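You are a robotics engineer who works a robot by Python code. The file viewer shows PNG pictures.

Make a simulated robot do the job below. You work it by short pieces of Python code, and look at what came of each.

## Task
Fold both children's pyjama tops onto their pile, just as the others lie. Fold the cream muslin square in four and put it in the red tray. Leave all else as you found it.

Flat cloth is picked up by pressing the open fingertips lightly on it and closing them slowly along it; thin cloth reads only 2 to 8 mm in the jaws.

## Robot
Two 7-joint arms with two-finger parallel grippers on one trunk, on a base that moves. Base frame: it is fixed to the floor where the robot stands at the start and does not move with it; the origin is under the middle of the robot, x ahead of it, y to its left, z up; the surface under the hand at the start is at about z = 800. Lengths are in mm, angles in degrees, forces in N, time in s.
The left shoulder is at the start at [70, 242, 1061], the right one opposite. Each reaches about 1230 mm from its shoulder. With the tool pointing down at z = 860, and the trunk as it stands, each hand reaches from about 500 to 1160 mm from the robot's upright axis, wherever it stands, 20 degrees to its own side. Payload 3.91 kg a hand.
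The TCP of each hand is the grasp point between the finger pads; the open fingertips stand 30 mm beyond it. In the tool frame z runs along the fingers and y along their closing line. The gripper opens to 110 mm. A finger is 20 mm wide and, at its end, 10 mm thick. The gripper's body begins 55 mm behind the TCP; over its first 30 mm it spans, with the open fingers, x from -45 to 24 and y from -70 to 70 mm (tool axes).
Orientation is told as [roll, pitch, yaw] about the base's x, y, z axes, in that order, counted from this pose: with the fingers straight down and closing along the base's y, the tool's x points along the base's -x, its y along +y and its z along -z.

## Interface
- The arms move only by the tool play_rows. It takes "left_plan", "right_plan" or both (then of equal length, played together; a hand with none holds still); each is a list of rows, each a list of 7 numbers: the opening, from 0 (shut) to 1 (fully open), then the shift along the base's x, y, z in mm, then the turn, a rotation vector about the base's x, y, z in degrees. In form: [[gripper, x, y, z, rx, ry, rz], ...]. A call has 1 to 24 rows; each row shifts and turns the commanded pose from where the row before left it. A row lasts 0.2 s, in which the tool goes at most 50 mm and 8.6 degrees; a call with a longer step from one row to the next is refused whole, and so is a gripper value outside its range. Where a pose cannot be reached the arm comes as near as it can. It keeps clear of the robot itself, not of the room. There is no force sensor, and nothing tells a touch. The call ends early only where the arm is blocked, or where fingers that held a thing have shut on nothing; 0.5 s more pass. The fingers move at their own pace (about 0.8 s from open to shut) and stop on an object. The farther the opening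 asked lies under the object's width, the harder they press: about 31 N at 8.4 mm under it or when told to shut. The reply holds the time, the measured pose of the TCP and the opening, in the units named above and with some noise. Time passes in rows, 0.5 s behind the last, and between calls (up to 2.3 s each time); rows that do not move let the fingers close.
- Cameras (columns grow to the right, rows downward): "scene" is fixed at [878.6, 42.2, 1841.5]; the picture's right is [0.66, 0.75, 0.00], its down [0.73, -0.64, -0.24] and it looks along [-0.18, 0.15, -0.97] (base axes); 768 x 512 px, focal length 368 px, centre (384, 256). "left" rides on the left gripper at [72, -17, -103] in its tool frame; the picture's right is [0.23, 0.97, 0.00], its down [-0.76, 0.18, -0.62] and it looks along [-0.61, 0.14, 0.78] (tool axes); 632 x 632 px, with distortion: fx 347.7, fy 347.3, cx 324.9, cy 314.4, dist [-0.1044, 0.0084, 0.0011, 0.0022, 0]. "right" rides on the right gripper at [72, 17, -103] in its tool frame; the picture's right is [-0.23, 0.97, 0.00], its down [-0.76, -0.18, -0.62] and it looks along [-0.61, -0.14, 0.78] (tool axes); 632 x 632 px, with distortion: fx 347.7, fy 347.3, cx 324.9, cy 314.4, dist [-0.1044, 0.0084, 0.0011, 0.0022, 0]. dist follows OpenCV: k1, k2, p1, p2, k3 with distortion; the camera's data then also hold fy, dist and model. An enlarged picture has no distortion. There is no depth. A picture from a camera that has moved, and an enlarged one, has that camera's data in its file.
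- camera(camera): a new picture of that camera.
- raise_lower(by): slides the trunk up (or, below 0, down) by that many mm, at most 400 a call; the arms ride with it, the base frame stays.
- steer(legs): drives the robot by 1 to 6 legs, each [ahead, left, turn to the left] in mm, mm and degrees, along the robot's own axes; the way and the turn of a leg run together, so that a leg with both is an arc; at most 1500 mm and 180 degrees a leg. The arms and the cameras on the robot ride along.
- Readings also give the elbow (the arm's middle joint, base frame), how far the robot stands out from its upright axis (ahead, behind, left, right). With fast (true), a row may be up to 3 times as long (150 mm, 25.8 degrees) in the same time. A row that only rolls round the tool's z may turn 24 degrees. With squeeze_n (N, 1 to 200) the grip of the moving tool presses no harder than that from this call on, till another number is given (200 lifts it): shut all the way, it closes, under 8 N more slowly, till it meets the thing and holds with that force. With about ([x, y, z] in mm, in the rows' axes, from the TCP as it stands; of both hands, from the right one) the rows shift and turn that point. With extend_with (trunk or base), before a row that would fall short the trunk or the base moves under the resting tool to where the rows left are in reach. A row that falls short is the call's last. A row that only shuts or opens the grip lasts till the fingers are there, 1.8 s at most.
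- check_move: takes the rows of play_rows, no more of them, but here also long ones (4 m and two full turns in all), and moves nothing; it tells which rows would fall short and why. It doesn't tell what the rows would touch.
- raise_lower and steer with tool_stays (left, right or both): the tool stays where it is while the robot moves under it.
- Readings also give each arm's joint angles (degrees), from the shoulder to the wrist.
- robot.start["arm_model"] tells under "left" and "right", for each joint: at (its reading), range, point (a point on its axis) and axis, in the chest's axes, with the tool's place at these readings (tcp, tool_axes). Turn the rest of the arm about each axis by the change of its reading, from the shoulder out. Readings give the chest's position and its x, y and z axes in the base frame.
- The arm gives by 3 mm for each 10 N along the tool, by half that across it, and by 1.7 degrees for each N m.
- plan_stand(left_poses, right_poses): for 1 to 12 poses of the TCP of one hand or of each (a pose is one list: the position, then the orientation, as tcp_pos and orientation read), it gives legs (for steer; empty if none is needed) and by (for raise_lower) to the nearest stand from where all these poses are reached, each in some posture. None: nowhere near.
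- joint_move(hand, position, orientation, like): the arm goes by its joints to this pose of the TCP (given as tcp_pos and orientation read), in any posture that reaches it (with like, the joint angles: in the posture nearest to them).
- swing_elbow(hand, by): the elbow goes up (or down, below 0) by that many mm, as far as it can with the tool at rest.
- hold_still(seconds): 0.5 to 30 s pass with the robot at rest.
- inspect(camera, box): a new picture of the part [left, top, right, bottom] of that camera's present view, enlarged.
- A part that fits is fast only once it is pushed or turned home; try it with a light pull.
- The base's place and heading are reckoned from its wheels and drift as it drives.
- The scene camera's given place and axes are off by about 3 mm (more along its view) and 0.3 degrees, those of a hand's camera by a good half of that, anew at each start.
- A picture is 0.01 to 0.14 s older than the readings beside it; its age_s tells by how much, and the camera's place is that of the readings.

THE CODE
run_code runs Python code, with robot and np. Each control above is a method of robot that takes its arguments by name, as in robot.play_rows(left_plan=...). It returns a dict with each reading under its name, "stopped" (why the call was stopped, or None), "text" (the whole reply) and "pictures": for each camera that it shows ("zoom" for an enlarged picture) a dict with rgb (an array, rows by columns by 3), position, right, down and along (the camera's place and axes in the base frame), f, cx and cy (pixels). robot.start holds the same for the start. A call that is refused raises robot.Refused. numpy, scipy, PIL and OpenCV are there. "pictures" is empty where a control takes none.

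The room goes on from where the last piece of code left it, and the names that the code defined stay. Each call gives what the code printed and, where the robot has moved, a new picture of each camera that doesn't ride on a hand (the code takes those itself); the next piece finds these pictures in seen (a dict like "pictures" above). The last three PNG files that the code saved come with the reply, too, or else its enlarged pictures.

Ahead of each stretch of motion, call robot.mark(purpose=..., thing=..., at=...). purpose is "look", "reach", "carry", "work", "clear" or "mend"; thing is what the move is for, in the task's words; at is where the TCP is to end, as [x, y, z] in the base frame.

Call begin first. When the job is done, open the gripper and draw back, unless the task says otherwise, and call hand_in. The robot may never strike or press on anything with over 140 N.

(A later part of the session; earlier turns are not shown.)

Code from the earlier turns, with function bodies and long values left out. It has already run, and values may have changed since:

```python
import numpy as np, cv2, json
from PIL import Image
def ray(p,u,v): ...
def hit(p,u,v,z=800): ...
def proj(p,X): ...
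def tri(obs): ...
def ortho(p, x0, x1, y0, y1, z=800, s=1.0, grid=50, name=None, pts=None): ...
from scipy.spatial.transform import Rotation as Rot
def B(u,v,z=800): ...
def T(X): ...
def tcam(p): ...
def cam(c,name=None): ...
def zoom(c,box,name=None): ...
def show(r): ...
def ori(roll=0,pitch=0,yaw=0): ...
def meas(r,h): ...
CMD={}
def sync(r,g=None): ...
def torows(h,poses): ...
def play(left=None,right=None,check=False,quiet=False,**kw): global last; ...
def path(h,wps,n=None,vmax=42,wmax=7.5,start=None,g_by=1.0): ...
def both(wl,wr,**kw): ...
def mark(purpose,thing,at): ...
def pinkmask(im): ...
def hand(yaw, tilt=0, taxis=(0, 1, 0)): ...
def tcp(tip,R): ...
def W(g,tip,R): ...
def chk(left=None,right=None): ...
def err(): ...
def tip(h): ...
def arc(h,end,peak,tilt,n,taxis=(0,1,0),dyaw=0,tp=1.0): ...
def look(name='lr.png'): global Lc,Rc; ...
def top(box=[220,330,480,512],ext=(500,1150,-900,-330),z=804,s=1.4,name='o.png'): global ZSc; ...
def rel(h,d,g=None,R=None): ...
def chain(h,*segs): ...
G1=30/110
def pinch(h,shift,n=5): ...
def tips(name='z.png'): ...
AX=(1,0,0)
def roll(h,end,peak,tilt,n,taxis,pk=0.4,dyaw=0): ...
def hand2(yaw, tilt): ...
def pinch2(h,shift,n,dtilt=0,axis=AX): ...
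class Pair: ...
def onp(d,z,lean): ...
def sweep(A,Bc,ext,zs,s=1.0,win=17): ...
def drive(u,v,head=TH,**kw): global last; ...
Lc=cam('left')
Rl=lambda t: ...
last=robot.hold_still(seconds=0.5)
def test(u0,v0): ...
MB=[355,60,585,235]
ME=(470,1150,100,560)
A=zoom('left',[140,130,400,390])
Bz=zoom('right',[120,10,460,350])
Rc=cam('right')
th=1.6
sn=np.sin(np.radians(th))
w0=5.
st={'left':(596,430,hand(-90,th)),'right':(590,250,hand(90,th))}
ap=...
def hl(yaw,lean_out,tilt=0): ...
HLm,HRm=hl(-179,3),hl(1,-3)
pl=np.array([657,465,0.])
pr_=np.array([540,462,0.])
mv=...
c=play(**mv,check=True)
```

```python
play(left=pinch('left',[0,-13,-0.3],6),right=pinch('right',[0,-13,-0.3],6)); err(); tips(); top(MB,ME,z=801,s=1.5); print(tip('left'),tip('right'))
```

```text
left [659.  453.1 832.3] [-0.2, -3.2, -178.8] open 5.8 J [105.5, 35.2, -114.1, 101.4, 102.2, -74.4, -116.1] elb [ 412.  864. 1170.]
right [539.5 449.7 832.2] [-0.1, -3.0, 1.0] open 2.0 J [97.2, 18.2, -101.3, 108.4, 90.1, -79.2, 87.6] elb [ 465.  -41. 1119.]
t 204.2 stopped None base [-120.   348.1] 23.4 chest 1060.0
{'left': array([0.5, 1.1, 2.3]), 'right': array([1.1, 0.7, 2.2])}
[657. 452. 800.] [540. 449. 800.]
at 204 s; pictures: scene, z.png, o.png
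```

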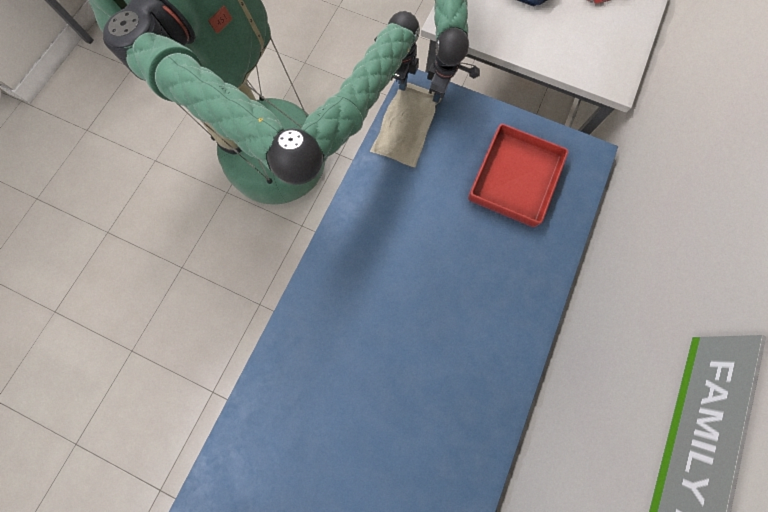

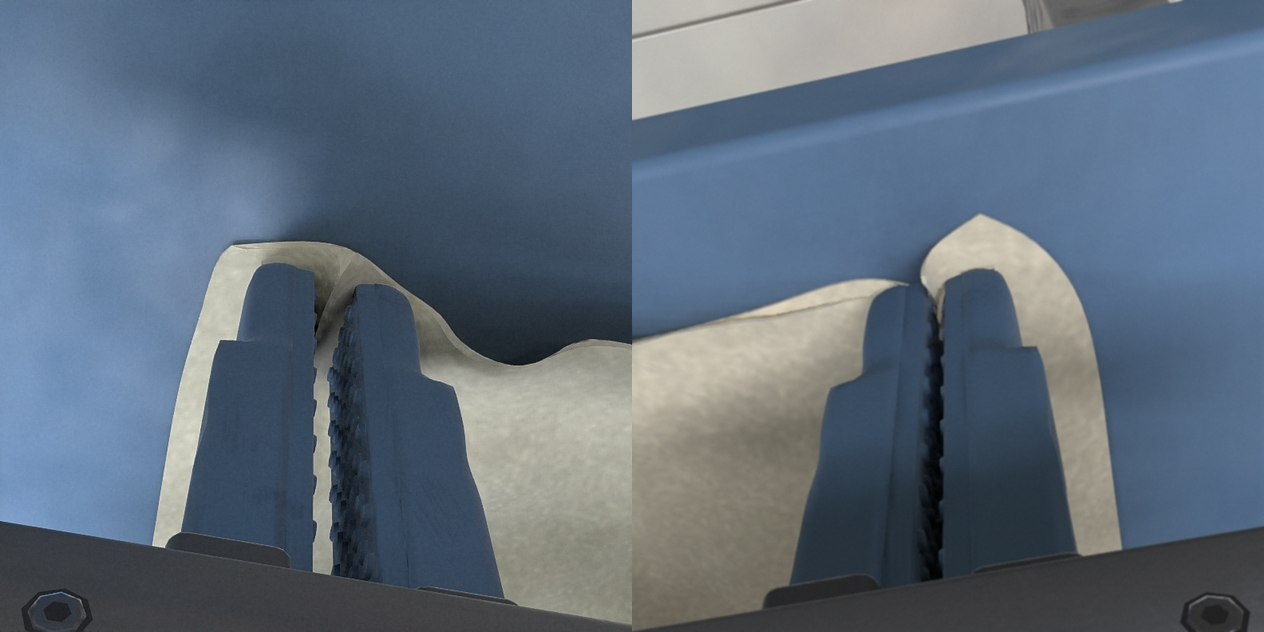

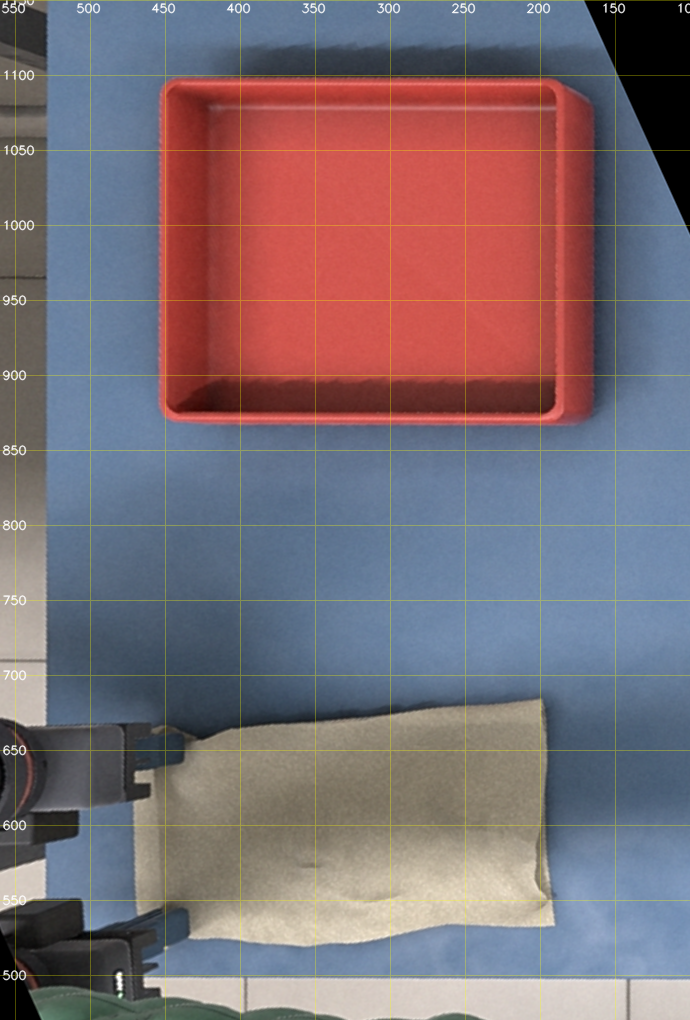

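```python
mv=dict(left=roll('left',[672,243,826],52,52,15,AX),right=roll('right',[554,238,826],52,52,15,AX))
c=play(**mv,check=True)
if 'every row' in c['text']:
    mark('work','cream muslin square: second fold',[672,220,845])
    play(left=mv['left'][:4],right=mv['right'][:4]); tips(); look()
```

```text
left 15 max step 22.8 5.0
right 15 max step 23.0 5.0
every row is in reach
left [661.  419.1 871.9] [-12.3, -3.0, -178.3] open 1.7 J [110.3, 27.4, -116.6, 98.7, 103.5, -83.6, -112.3] elb [ 433.  798. 1217.]
right [540.6 414.4 871.8] [12.4, -3.2, 0.2] open 2.0 J [96.4, 26.9, -96.7, 113.6, 91.1, -71.6, 84.8] elb [ 437. -119. 1112.]
t 205.8 stopped None base [-119.9  348.2] 23.4 chest 1059.7
at 206 s; pictures: scene, z.png, lr.png
```

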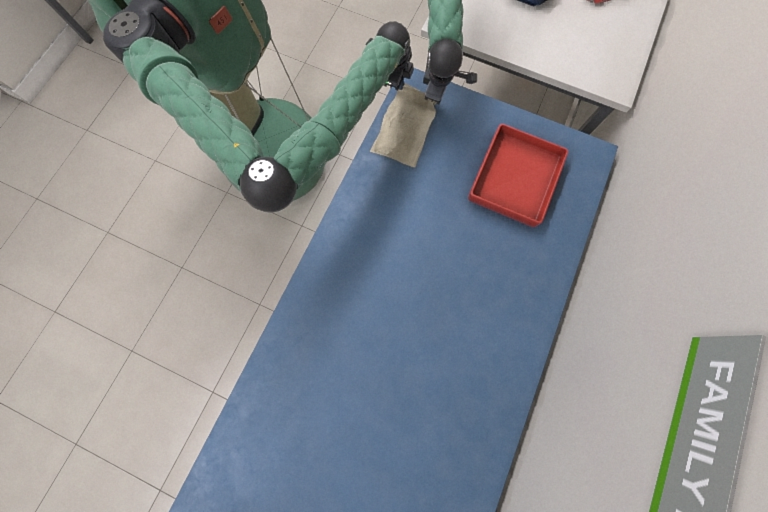

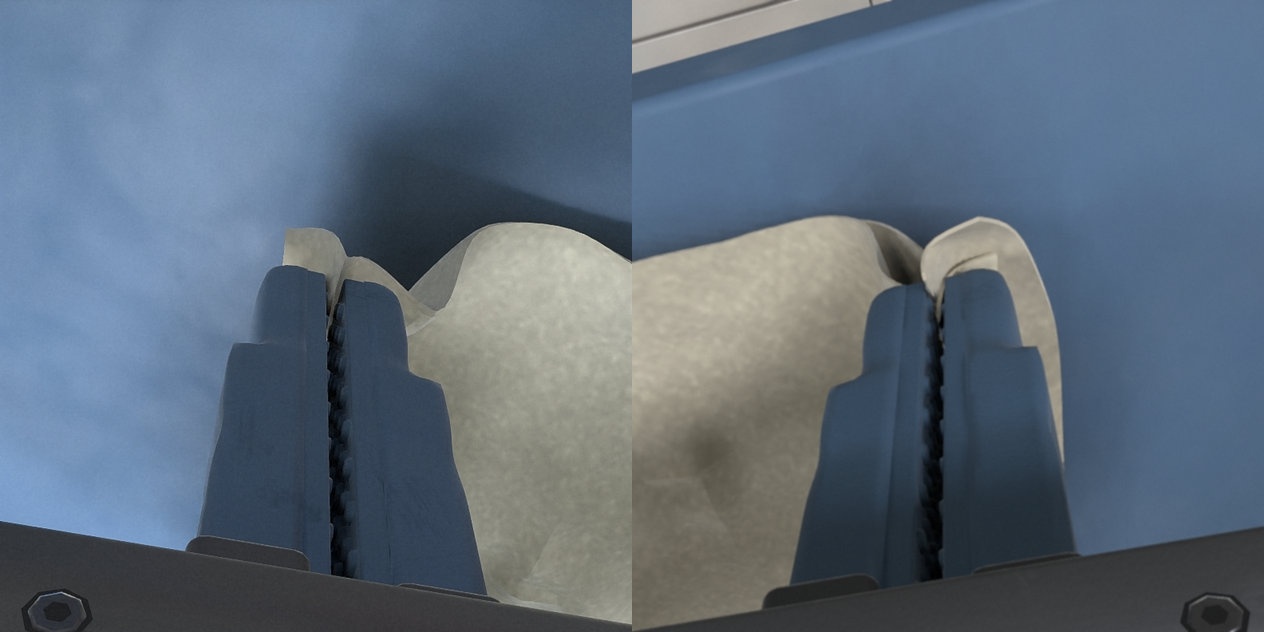

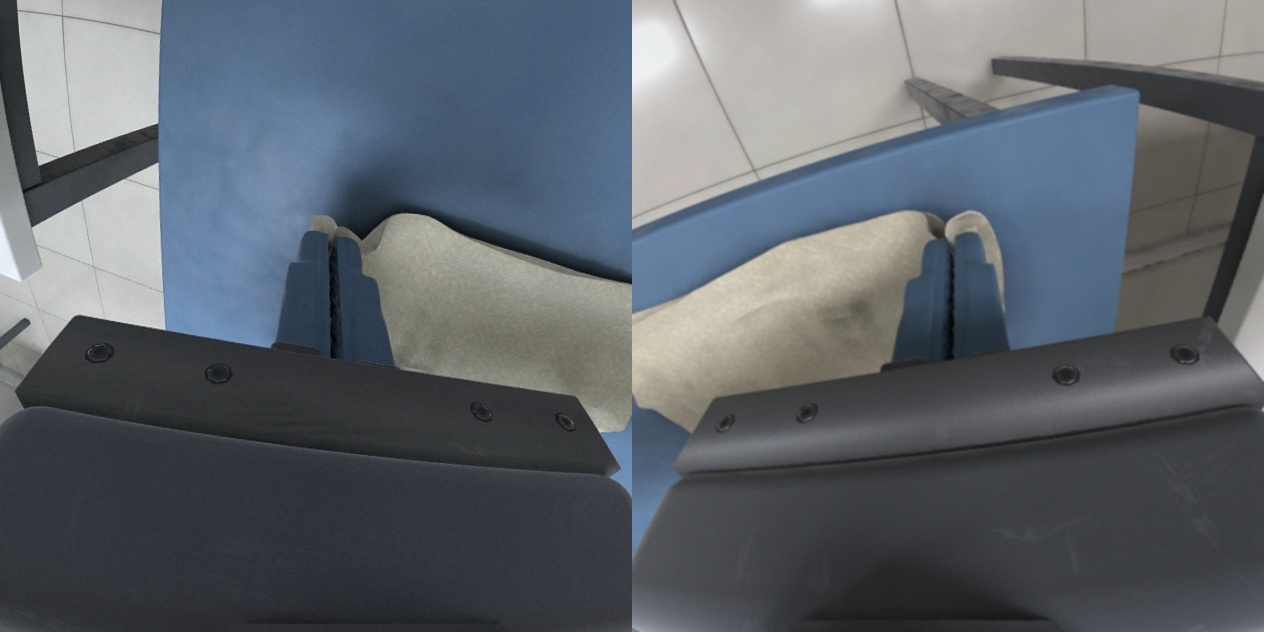

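```python
play(left=mv['left'][4:],right=mv['right'][4:]); err(); look(); top(MB,ME,z=801,s=1.5); tips()
```

```text
left [673.5 218.1 844.4] [-52.2, -1.2, -176.8] open 1.7 J [106.3, -7.9, -125.9, 71.3, 104.9, -111.3, -109.0] elb [ 471.  474. 1190.]
right [552.5 212.3 844.4] [52.1, -2.8, -1.9] open 2.0 J [75.1, 58.1, -82.8, 118.8, 110.6, -44.3, 46.1] elb [ 244. -342.  985.]
t 208.4 stopped None base [-120.   348.1] 23.4 chest 1060.9
{'left': array([-0. , -1.3, -0. ]), 'right': array([ 0.1, -2.1, -0. ])}
at 208 s; pictures: scene, lr.png, o.png, z.png
```

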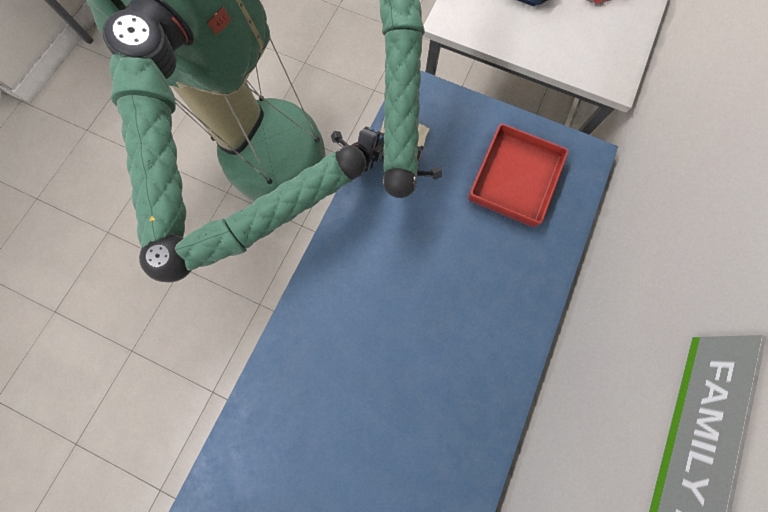

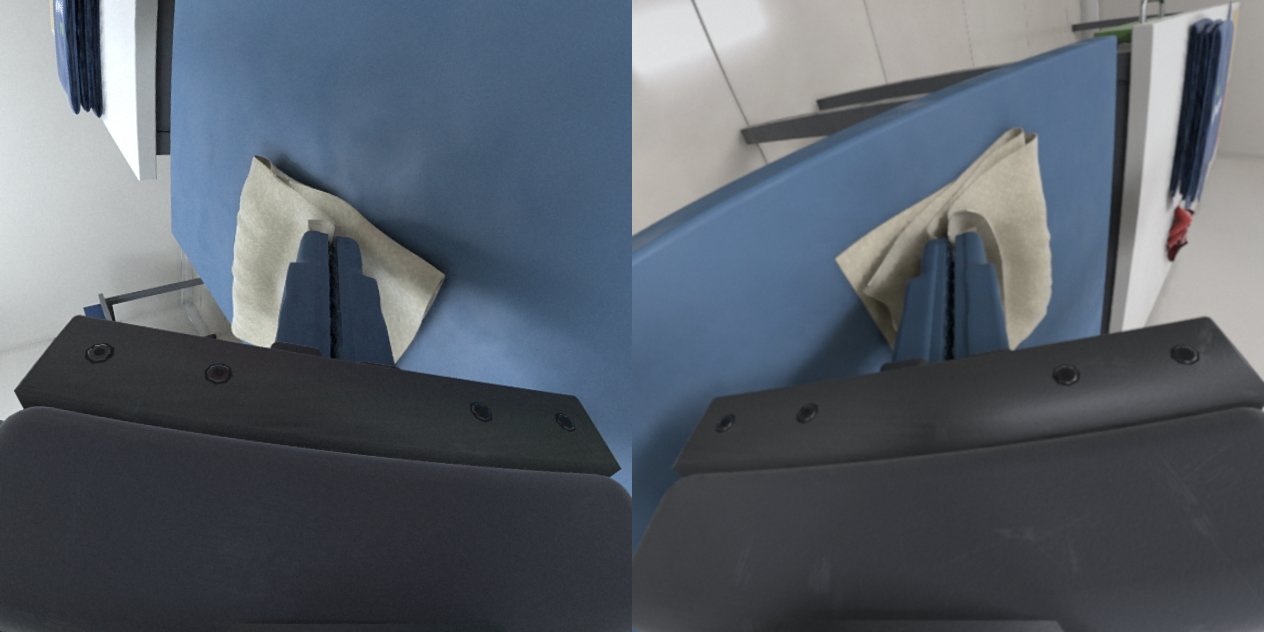

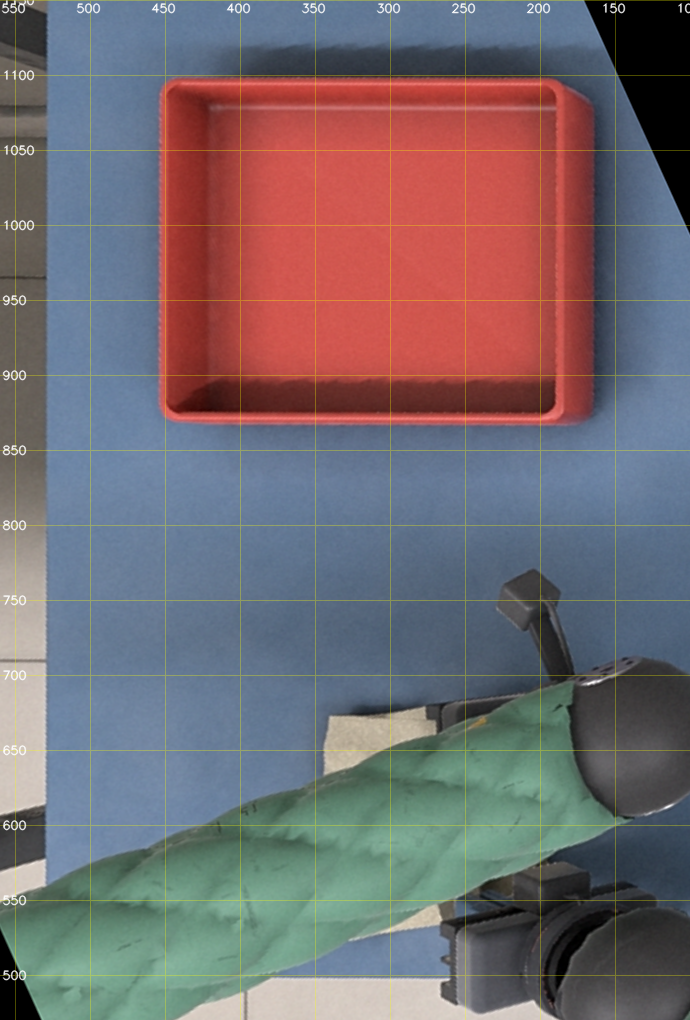

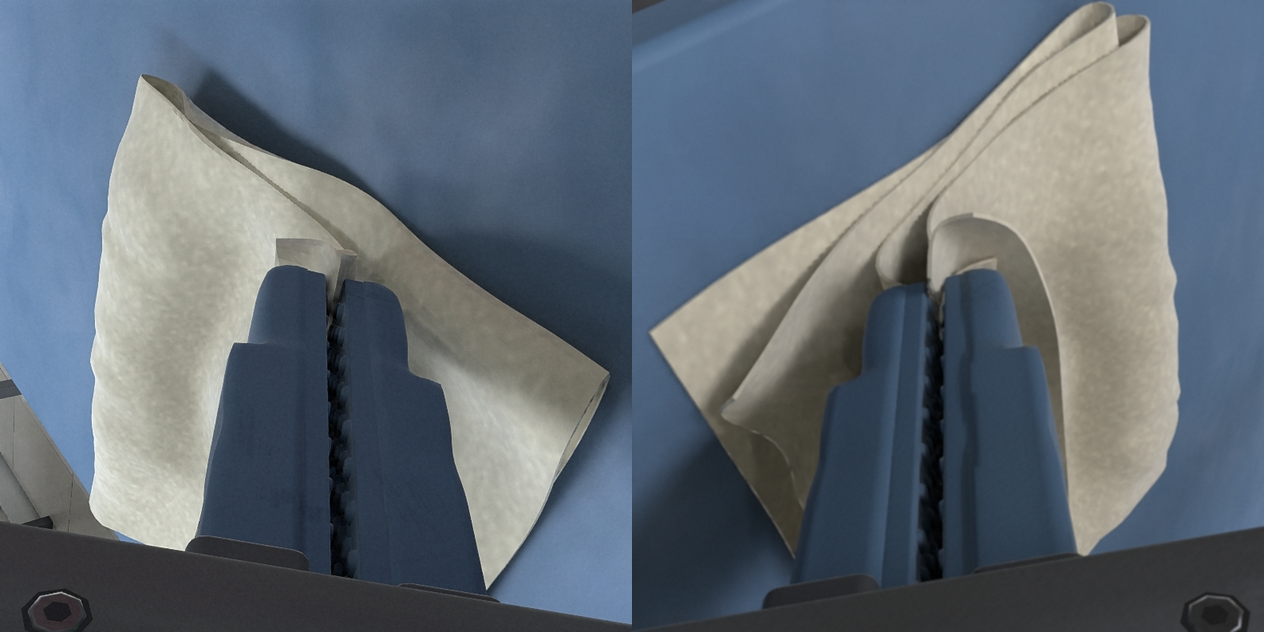

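```python
print('far corner',np.round(hit(Lc,445,275,803)),'near corner',np.round(hit(Rc,204,260,801)))
print('fold far',np.round(hit(Lc,255,156,806)),'fold near',np.round(hit(Rc,405,134,808)),np.round(hit(Rc,389,129,804)))
print(tip('left'),tip('right'))
```

```text
far corner [688. 201. 803.] near corner [535. 196. 801.]
fold far [676. 346. 806.] fold near [538. 346. 808.] [531. 335. 804.]
[672. 243. 826.] [554. 238. 826.]
at 208 s; pictures: none, as the robot has not moved
```

```python
mark('clear','cream muslin square',[674,225,885])
mv={}
for h,yaw,lo,u in (('left',-178,3,674),('right',2,-3,552)):
    l=[rel(h,[0,1,-2],g=0.1),rel(h,[0,0,-3],g=0.18),rel(h,[0,-8,-3],g=0.2),rel(h,[0,-22,-2],g=0.2),rel(h,[0,-36,3],g=0.2)]
    mv[h]=l+path(h,[W(0.2,[u,200,848],hl(yaw,lo,38)),W(0.2,[u,225,858],hl(yaw,lo,3))],n=8,start=l[-1])
c=play(**mv,check=True)
if 'every row' in c['text']:
    play(**mv); look()
    a=ortho(Lc,500,720,160,380,z=806,s=2.8,grid=20); b=ortho(Rc,500,720,160,380,z=806,s=2.8,grid=20)
    Image.fromarray(np.hstack([a,b])).save('o2.png')
    A=zoom('left',[70,90,430,450]); Bz=zoom('right',[220,70,580,430]); Image.fromarray(np.hstack([A['rgb'],Bz['rgb']])).save('z.png')
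```

```text
left 13 max step 14.9 7.7
right 13 max step 14.9 7.8
every row is in reach
left [676.1 224.2 888.2] [-3.3, -3.1, -177.8] open 22.8 J [105.2, 12.9, -108.0, 86.3, 107.5, -80.6, -107.7] elb [ 478.  664. 1190.]
right [550.8 223.6 888.6] [2.9, -3.1, 1.9] open 21.8 J [96.7, 43.7, -95.0, 118.8, 91.4, -83.6, 71.8] elb [ 352. -251. 1106.]
t 212.0 stopped None base [-119.9  348.2] 23.4 chest 1060.5
at 212 s; pictures: scene, lr.png, o2.png, z.png
```

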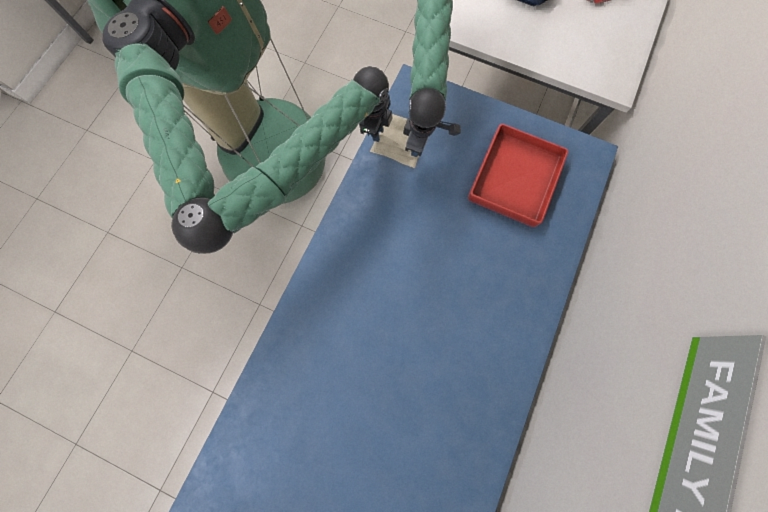

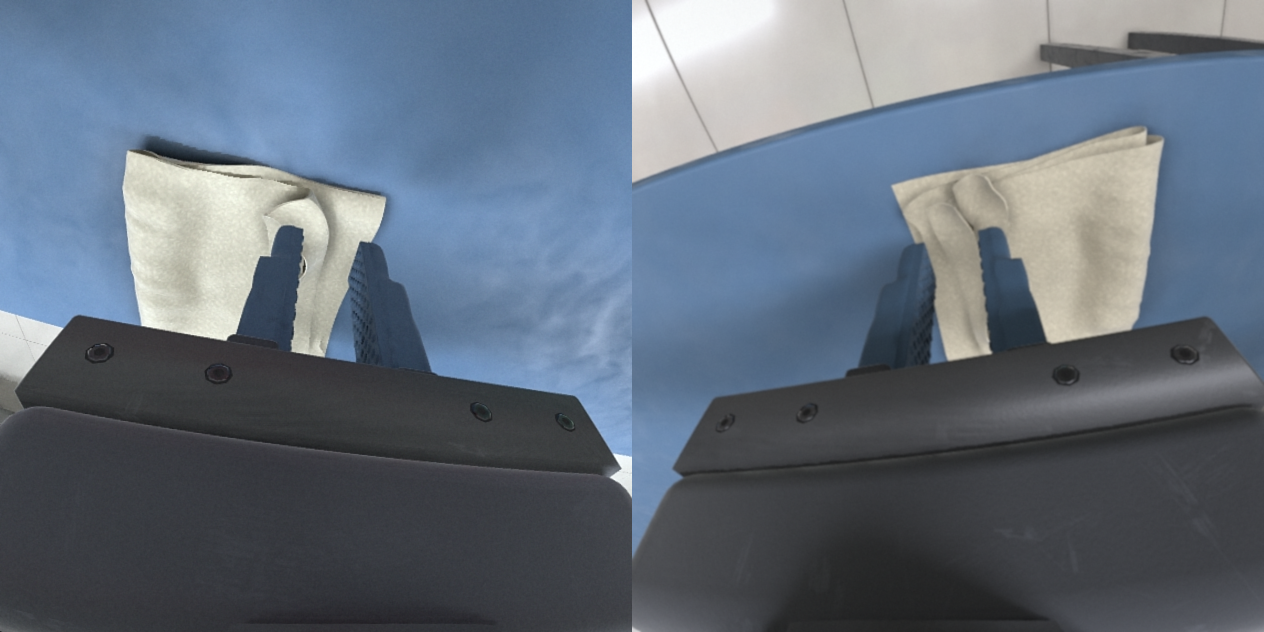

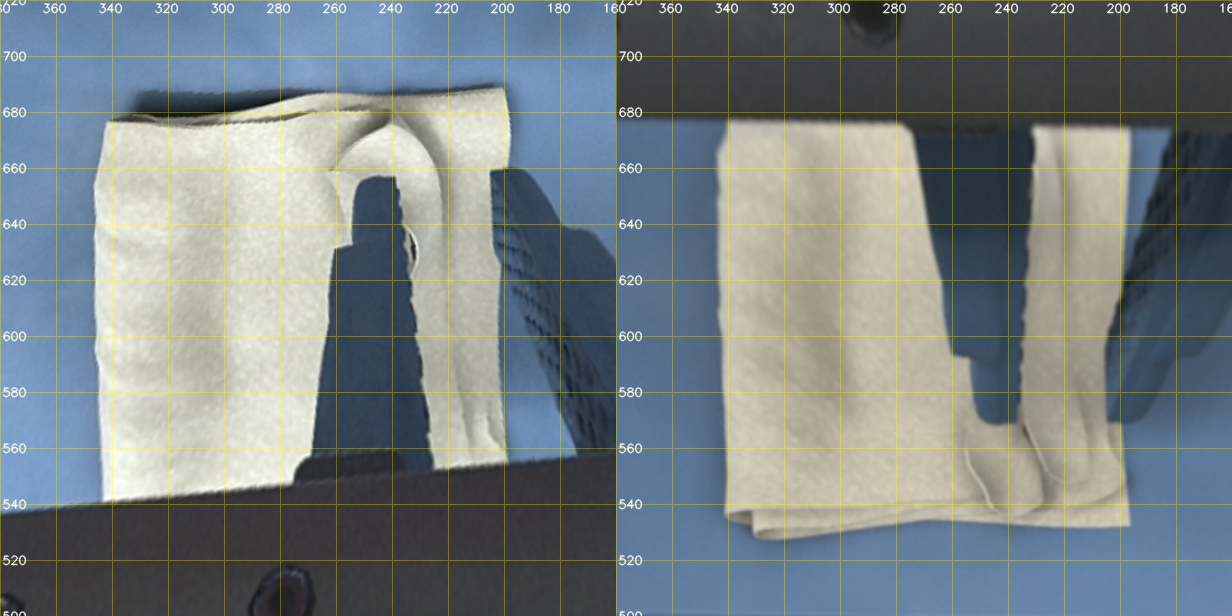

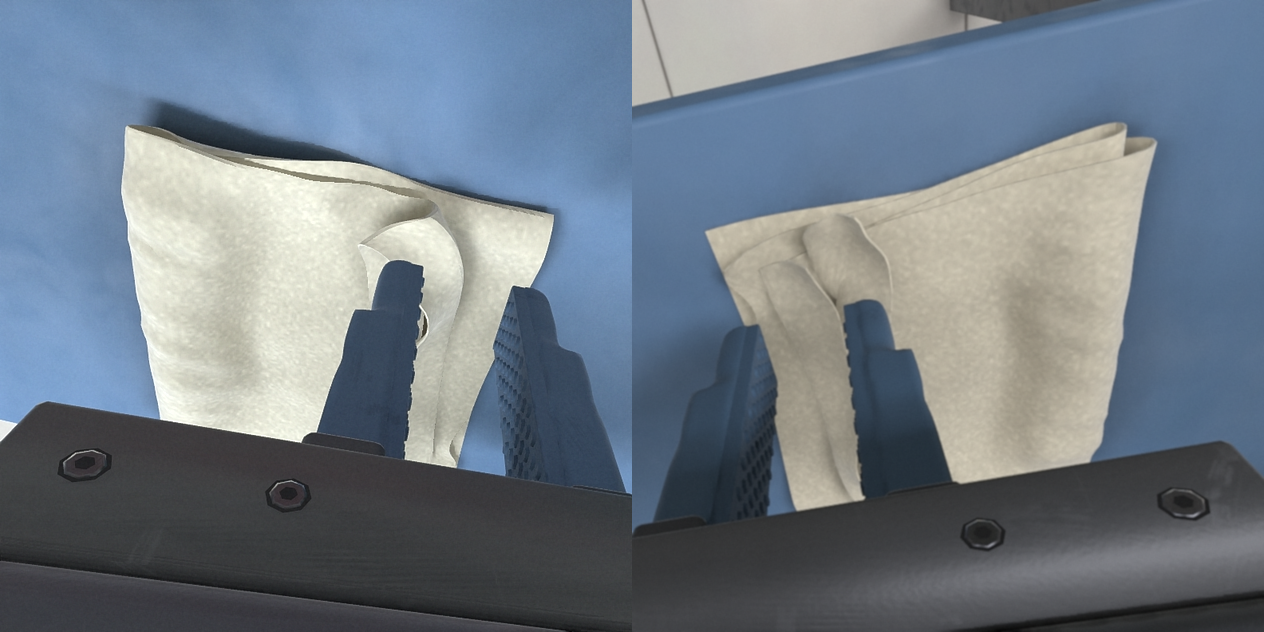

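```python
mark('mend','cream muslin square: smooth the turned-back edge',[665,238,834])
st={'left':(665,280,hl(-178,3,-th)),'right':(550,279,hl(2,-3,-th))}
ap=both([W(w0/110,[667,272,846],st['left'][2]),W(w0/110,[665,280,816],st['left'][2])],[W(w0/110,[550,271,846],st['right'][2]),W(w0/110,[550,279,816],st['right'][2])],vmax=25)
mv={}
for h,(u,v,R) in st.items():
    l=ap[h]+[W(w0/110,[u,v,806.5],R),W(w0/110,[u,v,802.7],R),W(w0/110,[u,v,802.7],R)]
    n=9
    for k in range(1,n+2):
        ws=w0+84*min(1,k/n); wg=w0+84*np.clip((k-0.6)/n,0,1)
        l.append(W(wg/110,[u+0.035*(ws-w0)/2,v-(ws-w0)/2,802.5+(ws/2+5)*sn],R))
    mv[h]=l
c=play(**mv,check=True)
if 'every row' in c['text']:
    play(**mv); err(); look()
    a=ortho(Lc,500,720,160,380,z=806,s=2.8,grid=20); b=ortho(Rc,500,720,160,380,z=806,s=2.8,grid=20)
    Image.fromarray(np.hstack([a,b])).save('o2.png')
```

```text
left 18 max step 25.1 2.5
right 18 max step 24.7 2.6
every row is in reach
left [668.  239.2 833.6] [1.3, -3.3, -178.1] open 88.7 J [101.5, 16.0, -108.5, 89.6, 104.7, -74.5, -107.3] elb [ 480.  693. 1154.]
right [549.4 238.6 834.8] [-1.5, -2.8, 2.1] open 89.4 J [94.6, 40.4, -98.6, 118.0, 86.7, -84.0, 74.4] elb [ 373. -227. 1089.]
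t 215.9 stopped None base [-120.   348.1] 23.4 chest 1059.6
{'left': array([-0. ,  0.4, -0.2]), 'right': array([-0.5,  0.7,  1. ])}
at 216 s; pictures: scene, lr.png, o2.png
```

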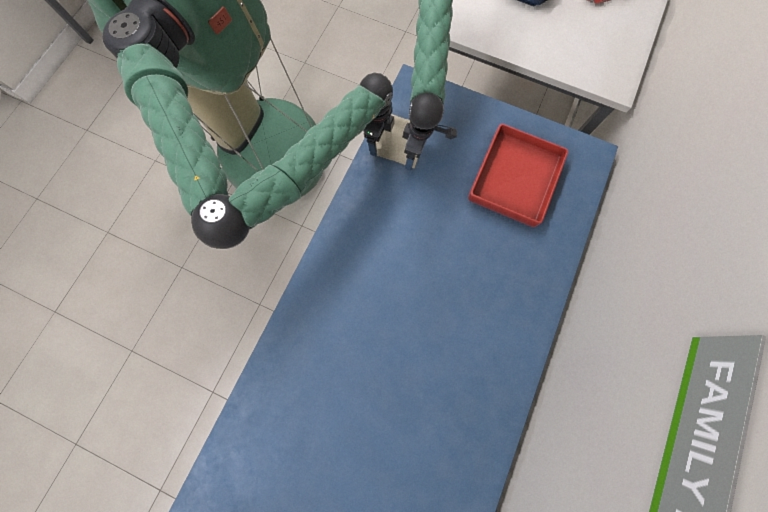

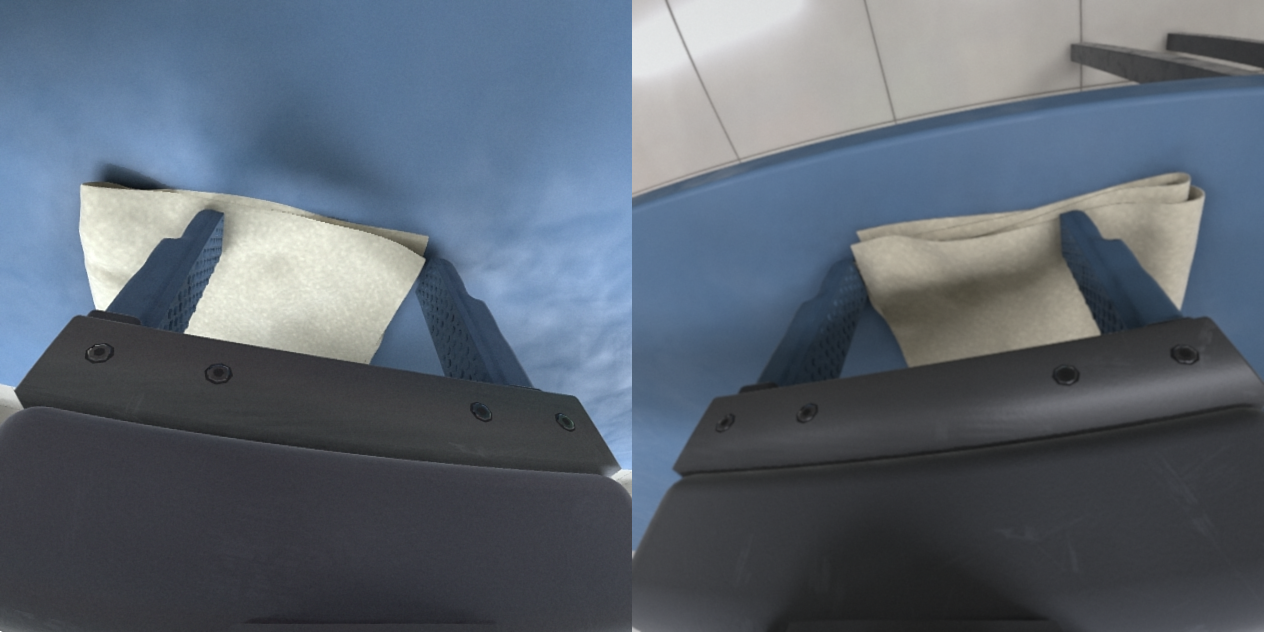

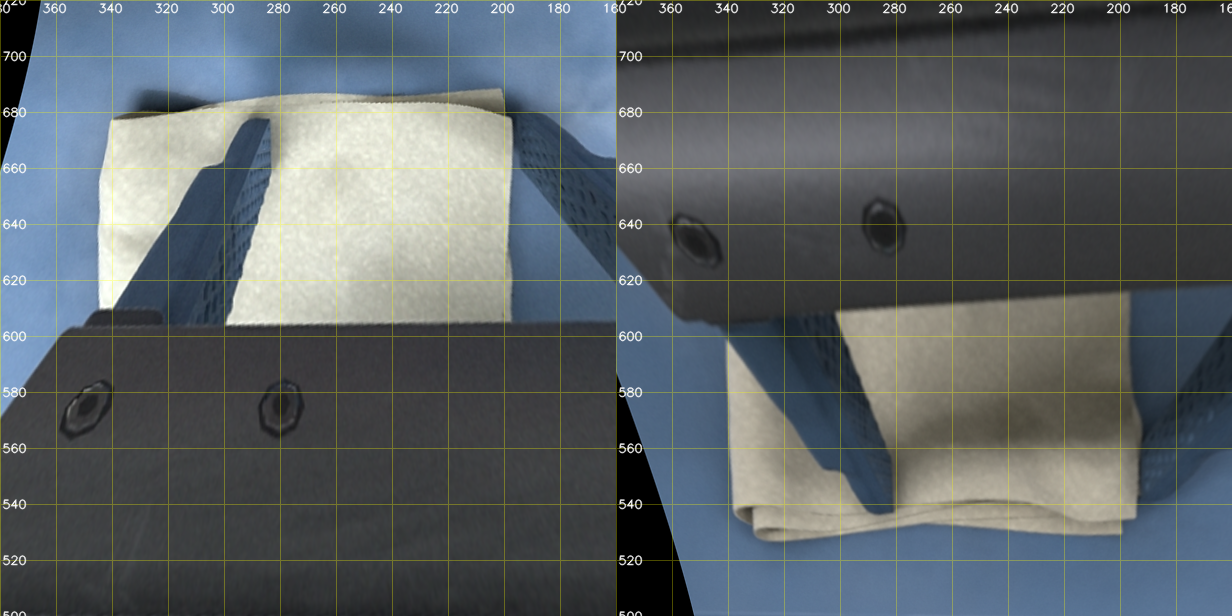

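```python
mark('reach','folded muslin square',[672,226,832])
g=36/110; HLm,HRm=hl(-178.5,3),hl(1.5,-3); mv={}
for h,p,R in (('left',[671,227,0],HLm),('right',[556,224,0],HRm)):
    p=np.array(p,float); t0=tip(h)
    mv[h]=[W(CMD[h]['g'],t0+[0,0,10],R),W(CMD[h]['g'],t0*0.7+0.3*(p+[0,0,t0[2]])+[0,0,19],R),W(.55,(t0+p+[0,0,t0[2]])*0.5+[0,0,22],R),W(g,p+[0,2,825],R),W(g,p+[0,0,822],R),W(g,p+[0,0,815],R),W(g,p+[0,0,806],R),W(g,p+[0,0,801.3],R)]
play(**mv); err(); look('lr0.png')
e=[meas(last,h)[0][2]-CMD[h]['p'][2] for h in CMD]
if min(e)>1.2 and max(e)<5:
    play(left=pinch('left',[-0.4,14,0],7),right=pinch('right',[-0.4,14,0],7)); err(); tips(); look()
```

```text
left [672.  226.8 832.8] [0.1, -3.3, -178.4] open 36.0 J [101.7, 14.1, -109.2, 87.7, 105.2, -75.1, -107.8] elb [ 483.  675. 1157.]
right [554.3 223.8 833.3] [-0.1, -2.8, 1.7] open 35.4 J [93.6, 42.3, -97.8, 117.8, 86.5, -83.2, 72.8] elb [ 363. -241. 1083.]
t 217.9 stopped None base [-120.   348.1] 23.4 chest 1060.6
{'left': array([-0.5, -0.2,  1.5]), 'right': array([-0.2, -0.2,  2. ])}
left [672.2 240.6 832.7] [0.1, -3.2, -178.4] open 2.4 J [101.7, 15.5, -109.2, 88.8, 104.7, -75.2, -108.1] elb [ 481.  688. 1157.]
right [554.3 238.  833.2] [-0.2, -2.8, 1.5] open 2.0 J [93.4, 40.7, -97.6, 117.4, 86.5, -83.5, 74.0] elb [ 372. -230. 1082.]
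t 219.8 stopped None base [-120.   348.1] 23.4 chest 1060.4
{'left': array([ 0. , -0.4,  1.4]), 'right': array([ 0.2, -0. ,  1.9])}
at 220 s; pictures: scene, lr0.png, z.png, lr.png
```

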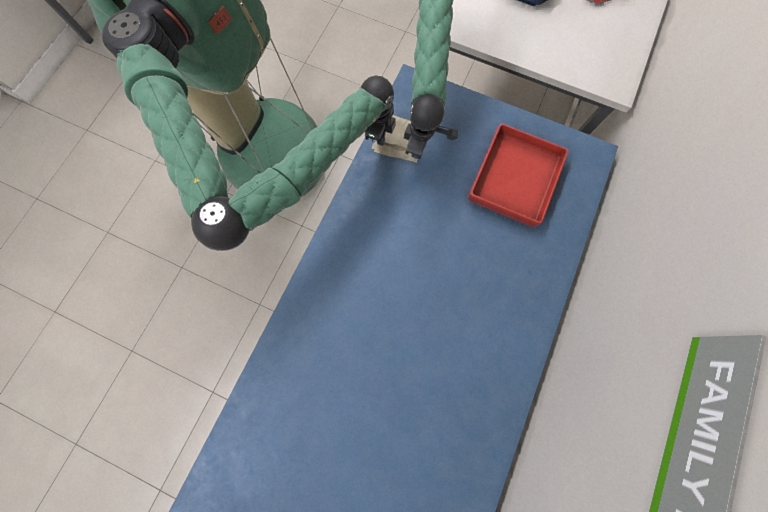

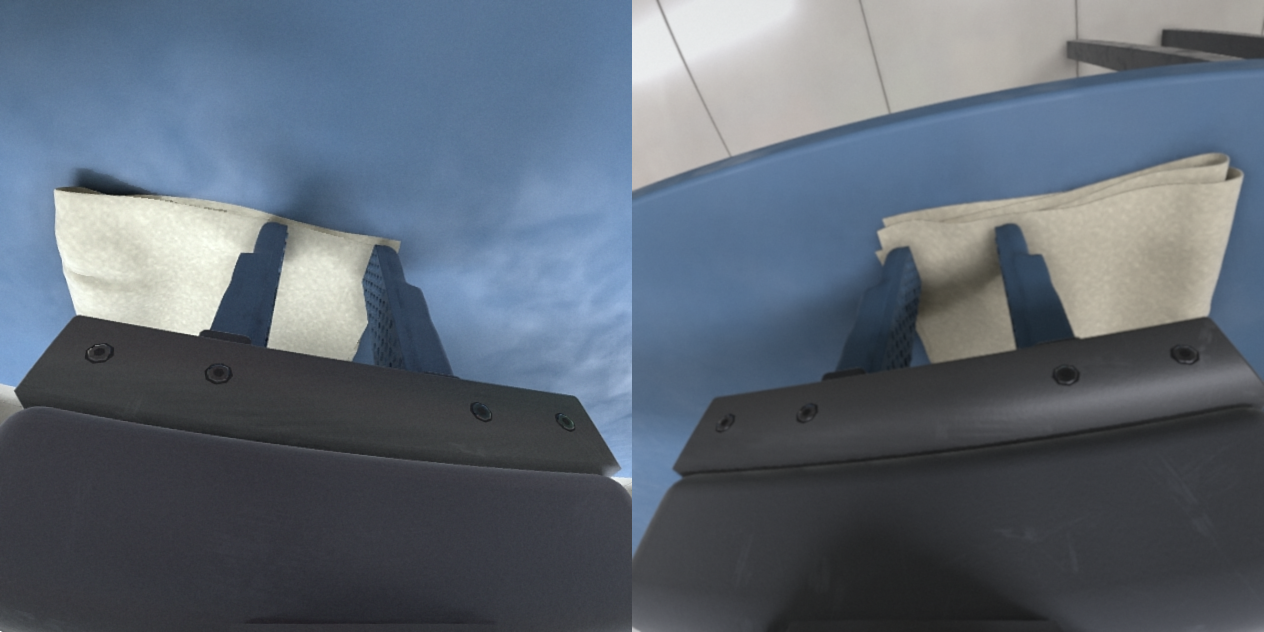

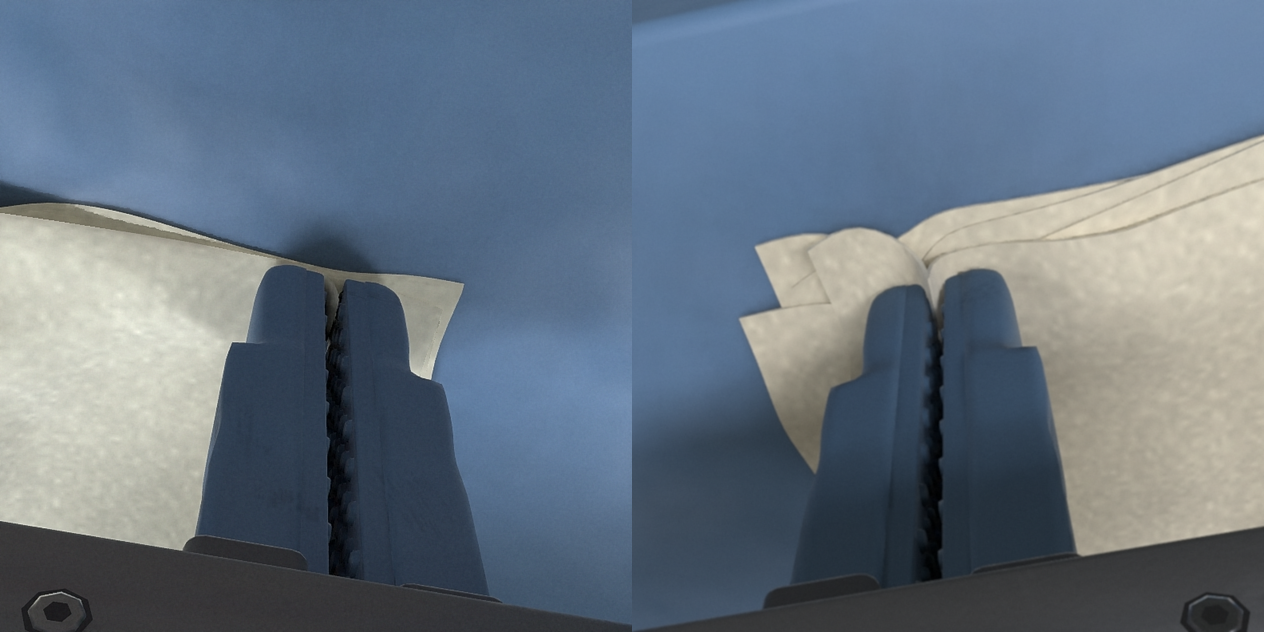

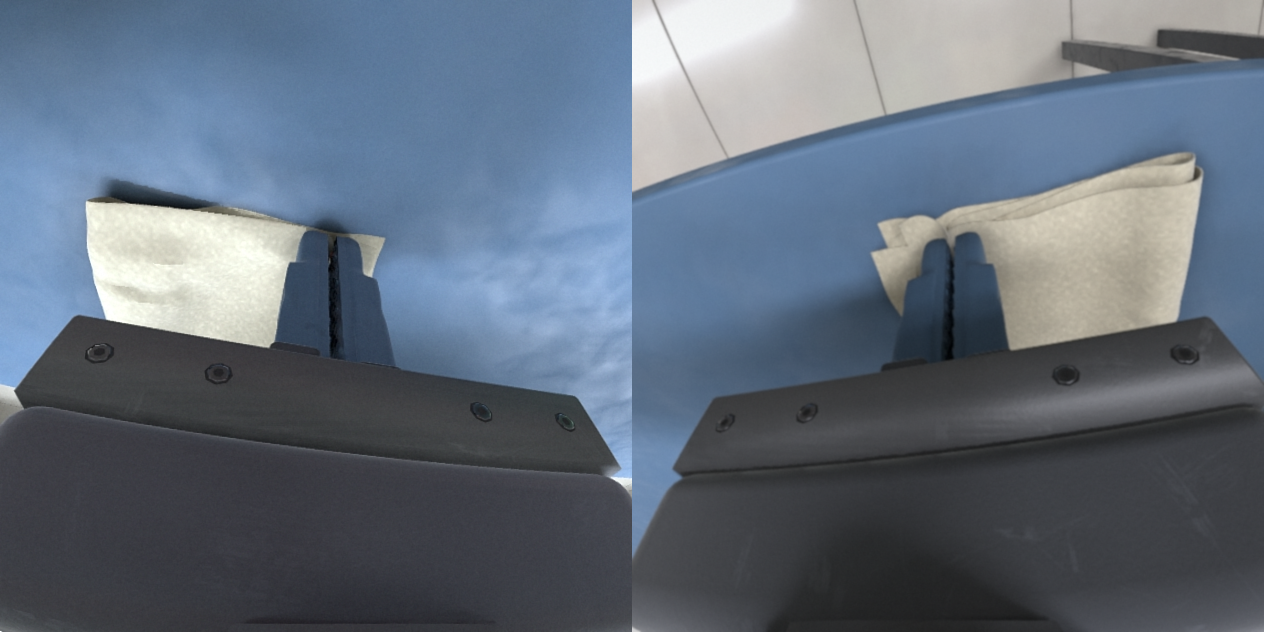

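```python
mark('carry','folded muslin square to the red tray',[1010,355,845])
play(left=path('left',[rel('left',[0,4,26])],n=3),right=path('right',[rel('right',[0,4,26])],n=3)); tips(); look()
```

```text
left [672.5 245.2 856.7] [0.0, -3.2, -178.4] open 2.4 J [103.0, 16.1, -108.4, 89.3, 105.7, -76.5, -108.3] elb [ 477.  694. 1170.]
right [554.4 241.9 857.6] [-0.2, -2.8, 1.6] open 2.0 J [95.4, 40.4, -97.2, 117.4, 88.7, -84.2, 74.1] elb [ 373. -228. 1099.]
t 220.9 stopped None base [-120.   348.1] 23.4 chest 1061.1
at 221 s; pictures: scene, z.png, lr.png
```

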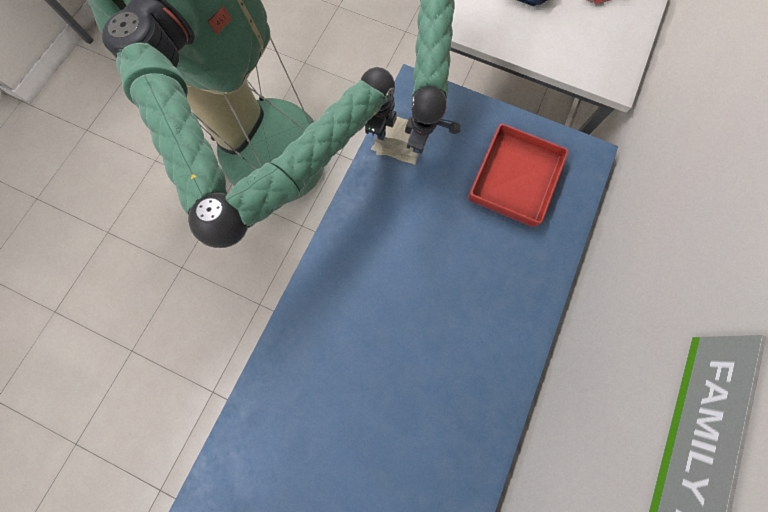

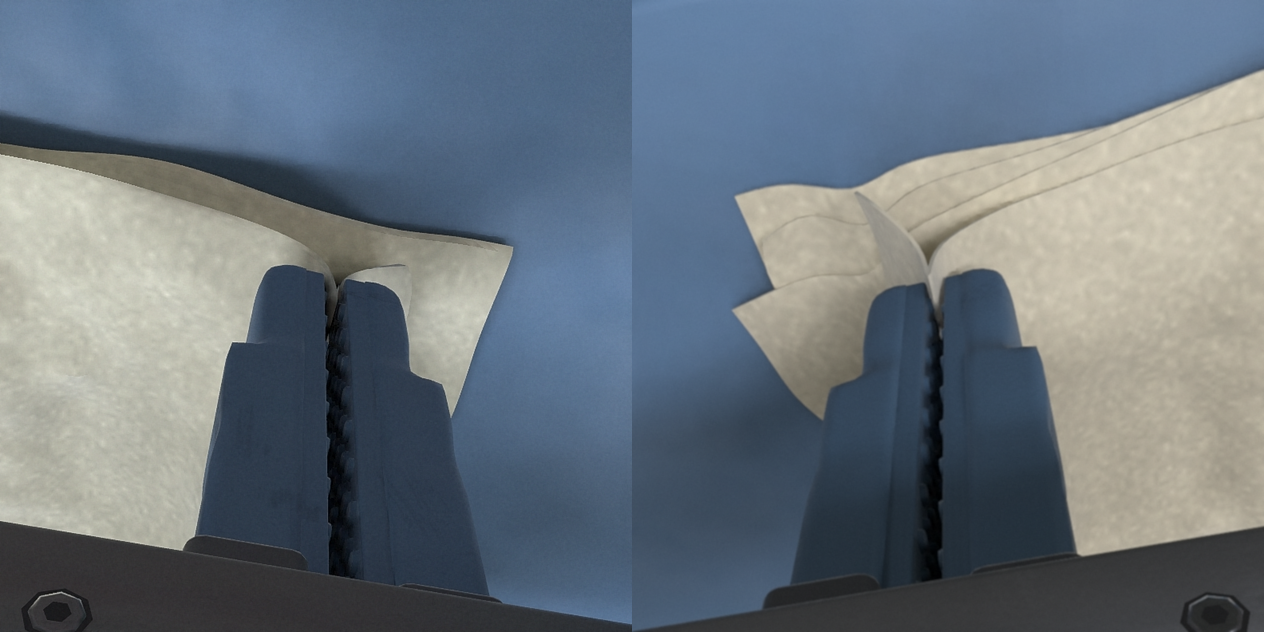

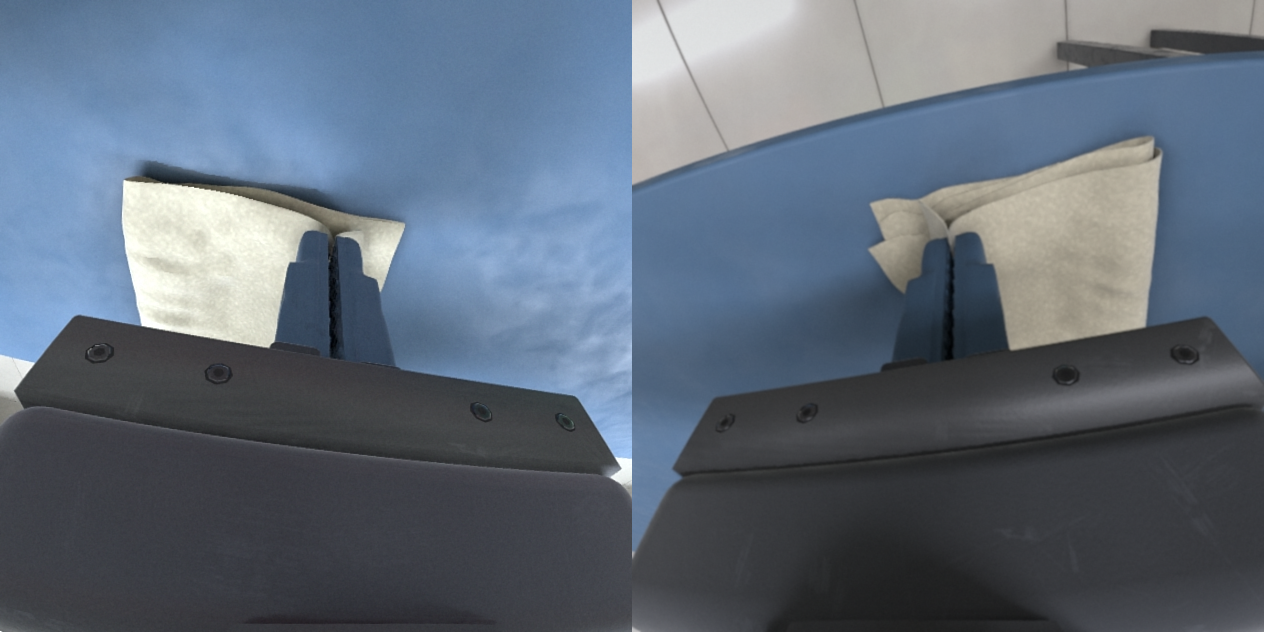

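```python
mark('mend','folded muslin square: lay the upper layers back',[671,216,833])
st={'left':(670.6,241,hl(-178.5,3,-th)),'right':(555.6,238,hl(1.5,-3,-th))}
mv={}
for h,(u,v,R) in st.items():
    l=[W(0,[u,v+2,816],R),W(0,[u,v,805],R),W(0,[u,v,802],R)]
    n=6
    for k in range(1,n+2):
        ws=2+54*min(1,k/n); wg=2+54*np.clip((k-0.6)/n,0,1)
        l.append(W(max(wg,6)/110 if k>1 else 0,[u+0.026*(ws-2)/2,v-(ws-2)/2,801.7+(ws/2+5)*sn],R))
    g=l[-1][0]; p=np.array([u,v-27,0.])
    l+=[W(g,p+[0,0,810],R)]
    mv[h]=l+path(h,[W(g,p+[0,15,835],R),W(G1,[u-(5 if h=='left' else 5),315,850],R)],start=l[-1],vmax=32)
c=play(**mv,check=True)
if 'every row' in c['text']:
    play(**mv); look()
    a=ortho(Lc,500,720,160,380,z=805,s=2.8,grid=20); b=ortho(Rc,500,720,160,380,z=805,s=2.8,grid=20)
    Image.fromarray(np.hstack([a,b])).save('o2.png'); zoom('scene',[355,95,445,185],'zs.png')
```

```text
left 17 max step 27.2 1.6
right 17 max step 27.9 1.6
every row is in reach
left [667.6 316.3 880.4] [1.6, -3.3, -178.4] open 31.3 J [104.9, 23.9, -107.9, 94.9, 106.0, -76.9, -110.4] elb [ 456.  765. 1179.]
right [549.1 316.8 879.8] [-1.6, -2.9, 1.7] open 32.0 J [96.7, 32.4, -95.7, 115.2, 90.5, -86.7, 79.7] elb [ 414. -164. 1112.]
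t 225.2 stopped None base [-119.9  348.2] 23.4 chest 1059.0
at 225 s; pictures: scene, lr.png, o2.png, zs.png
```

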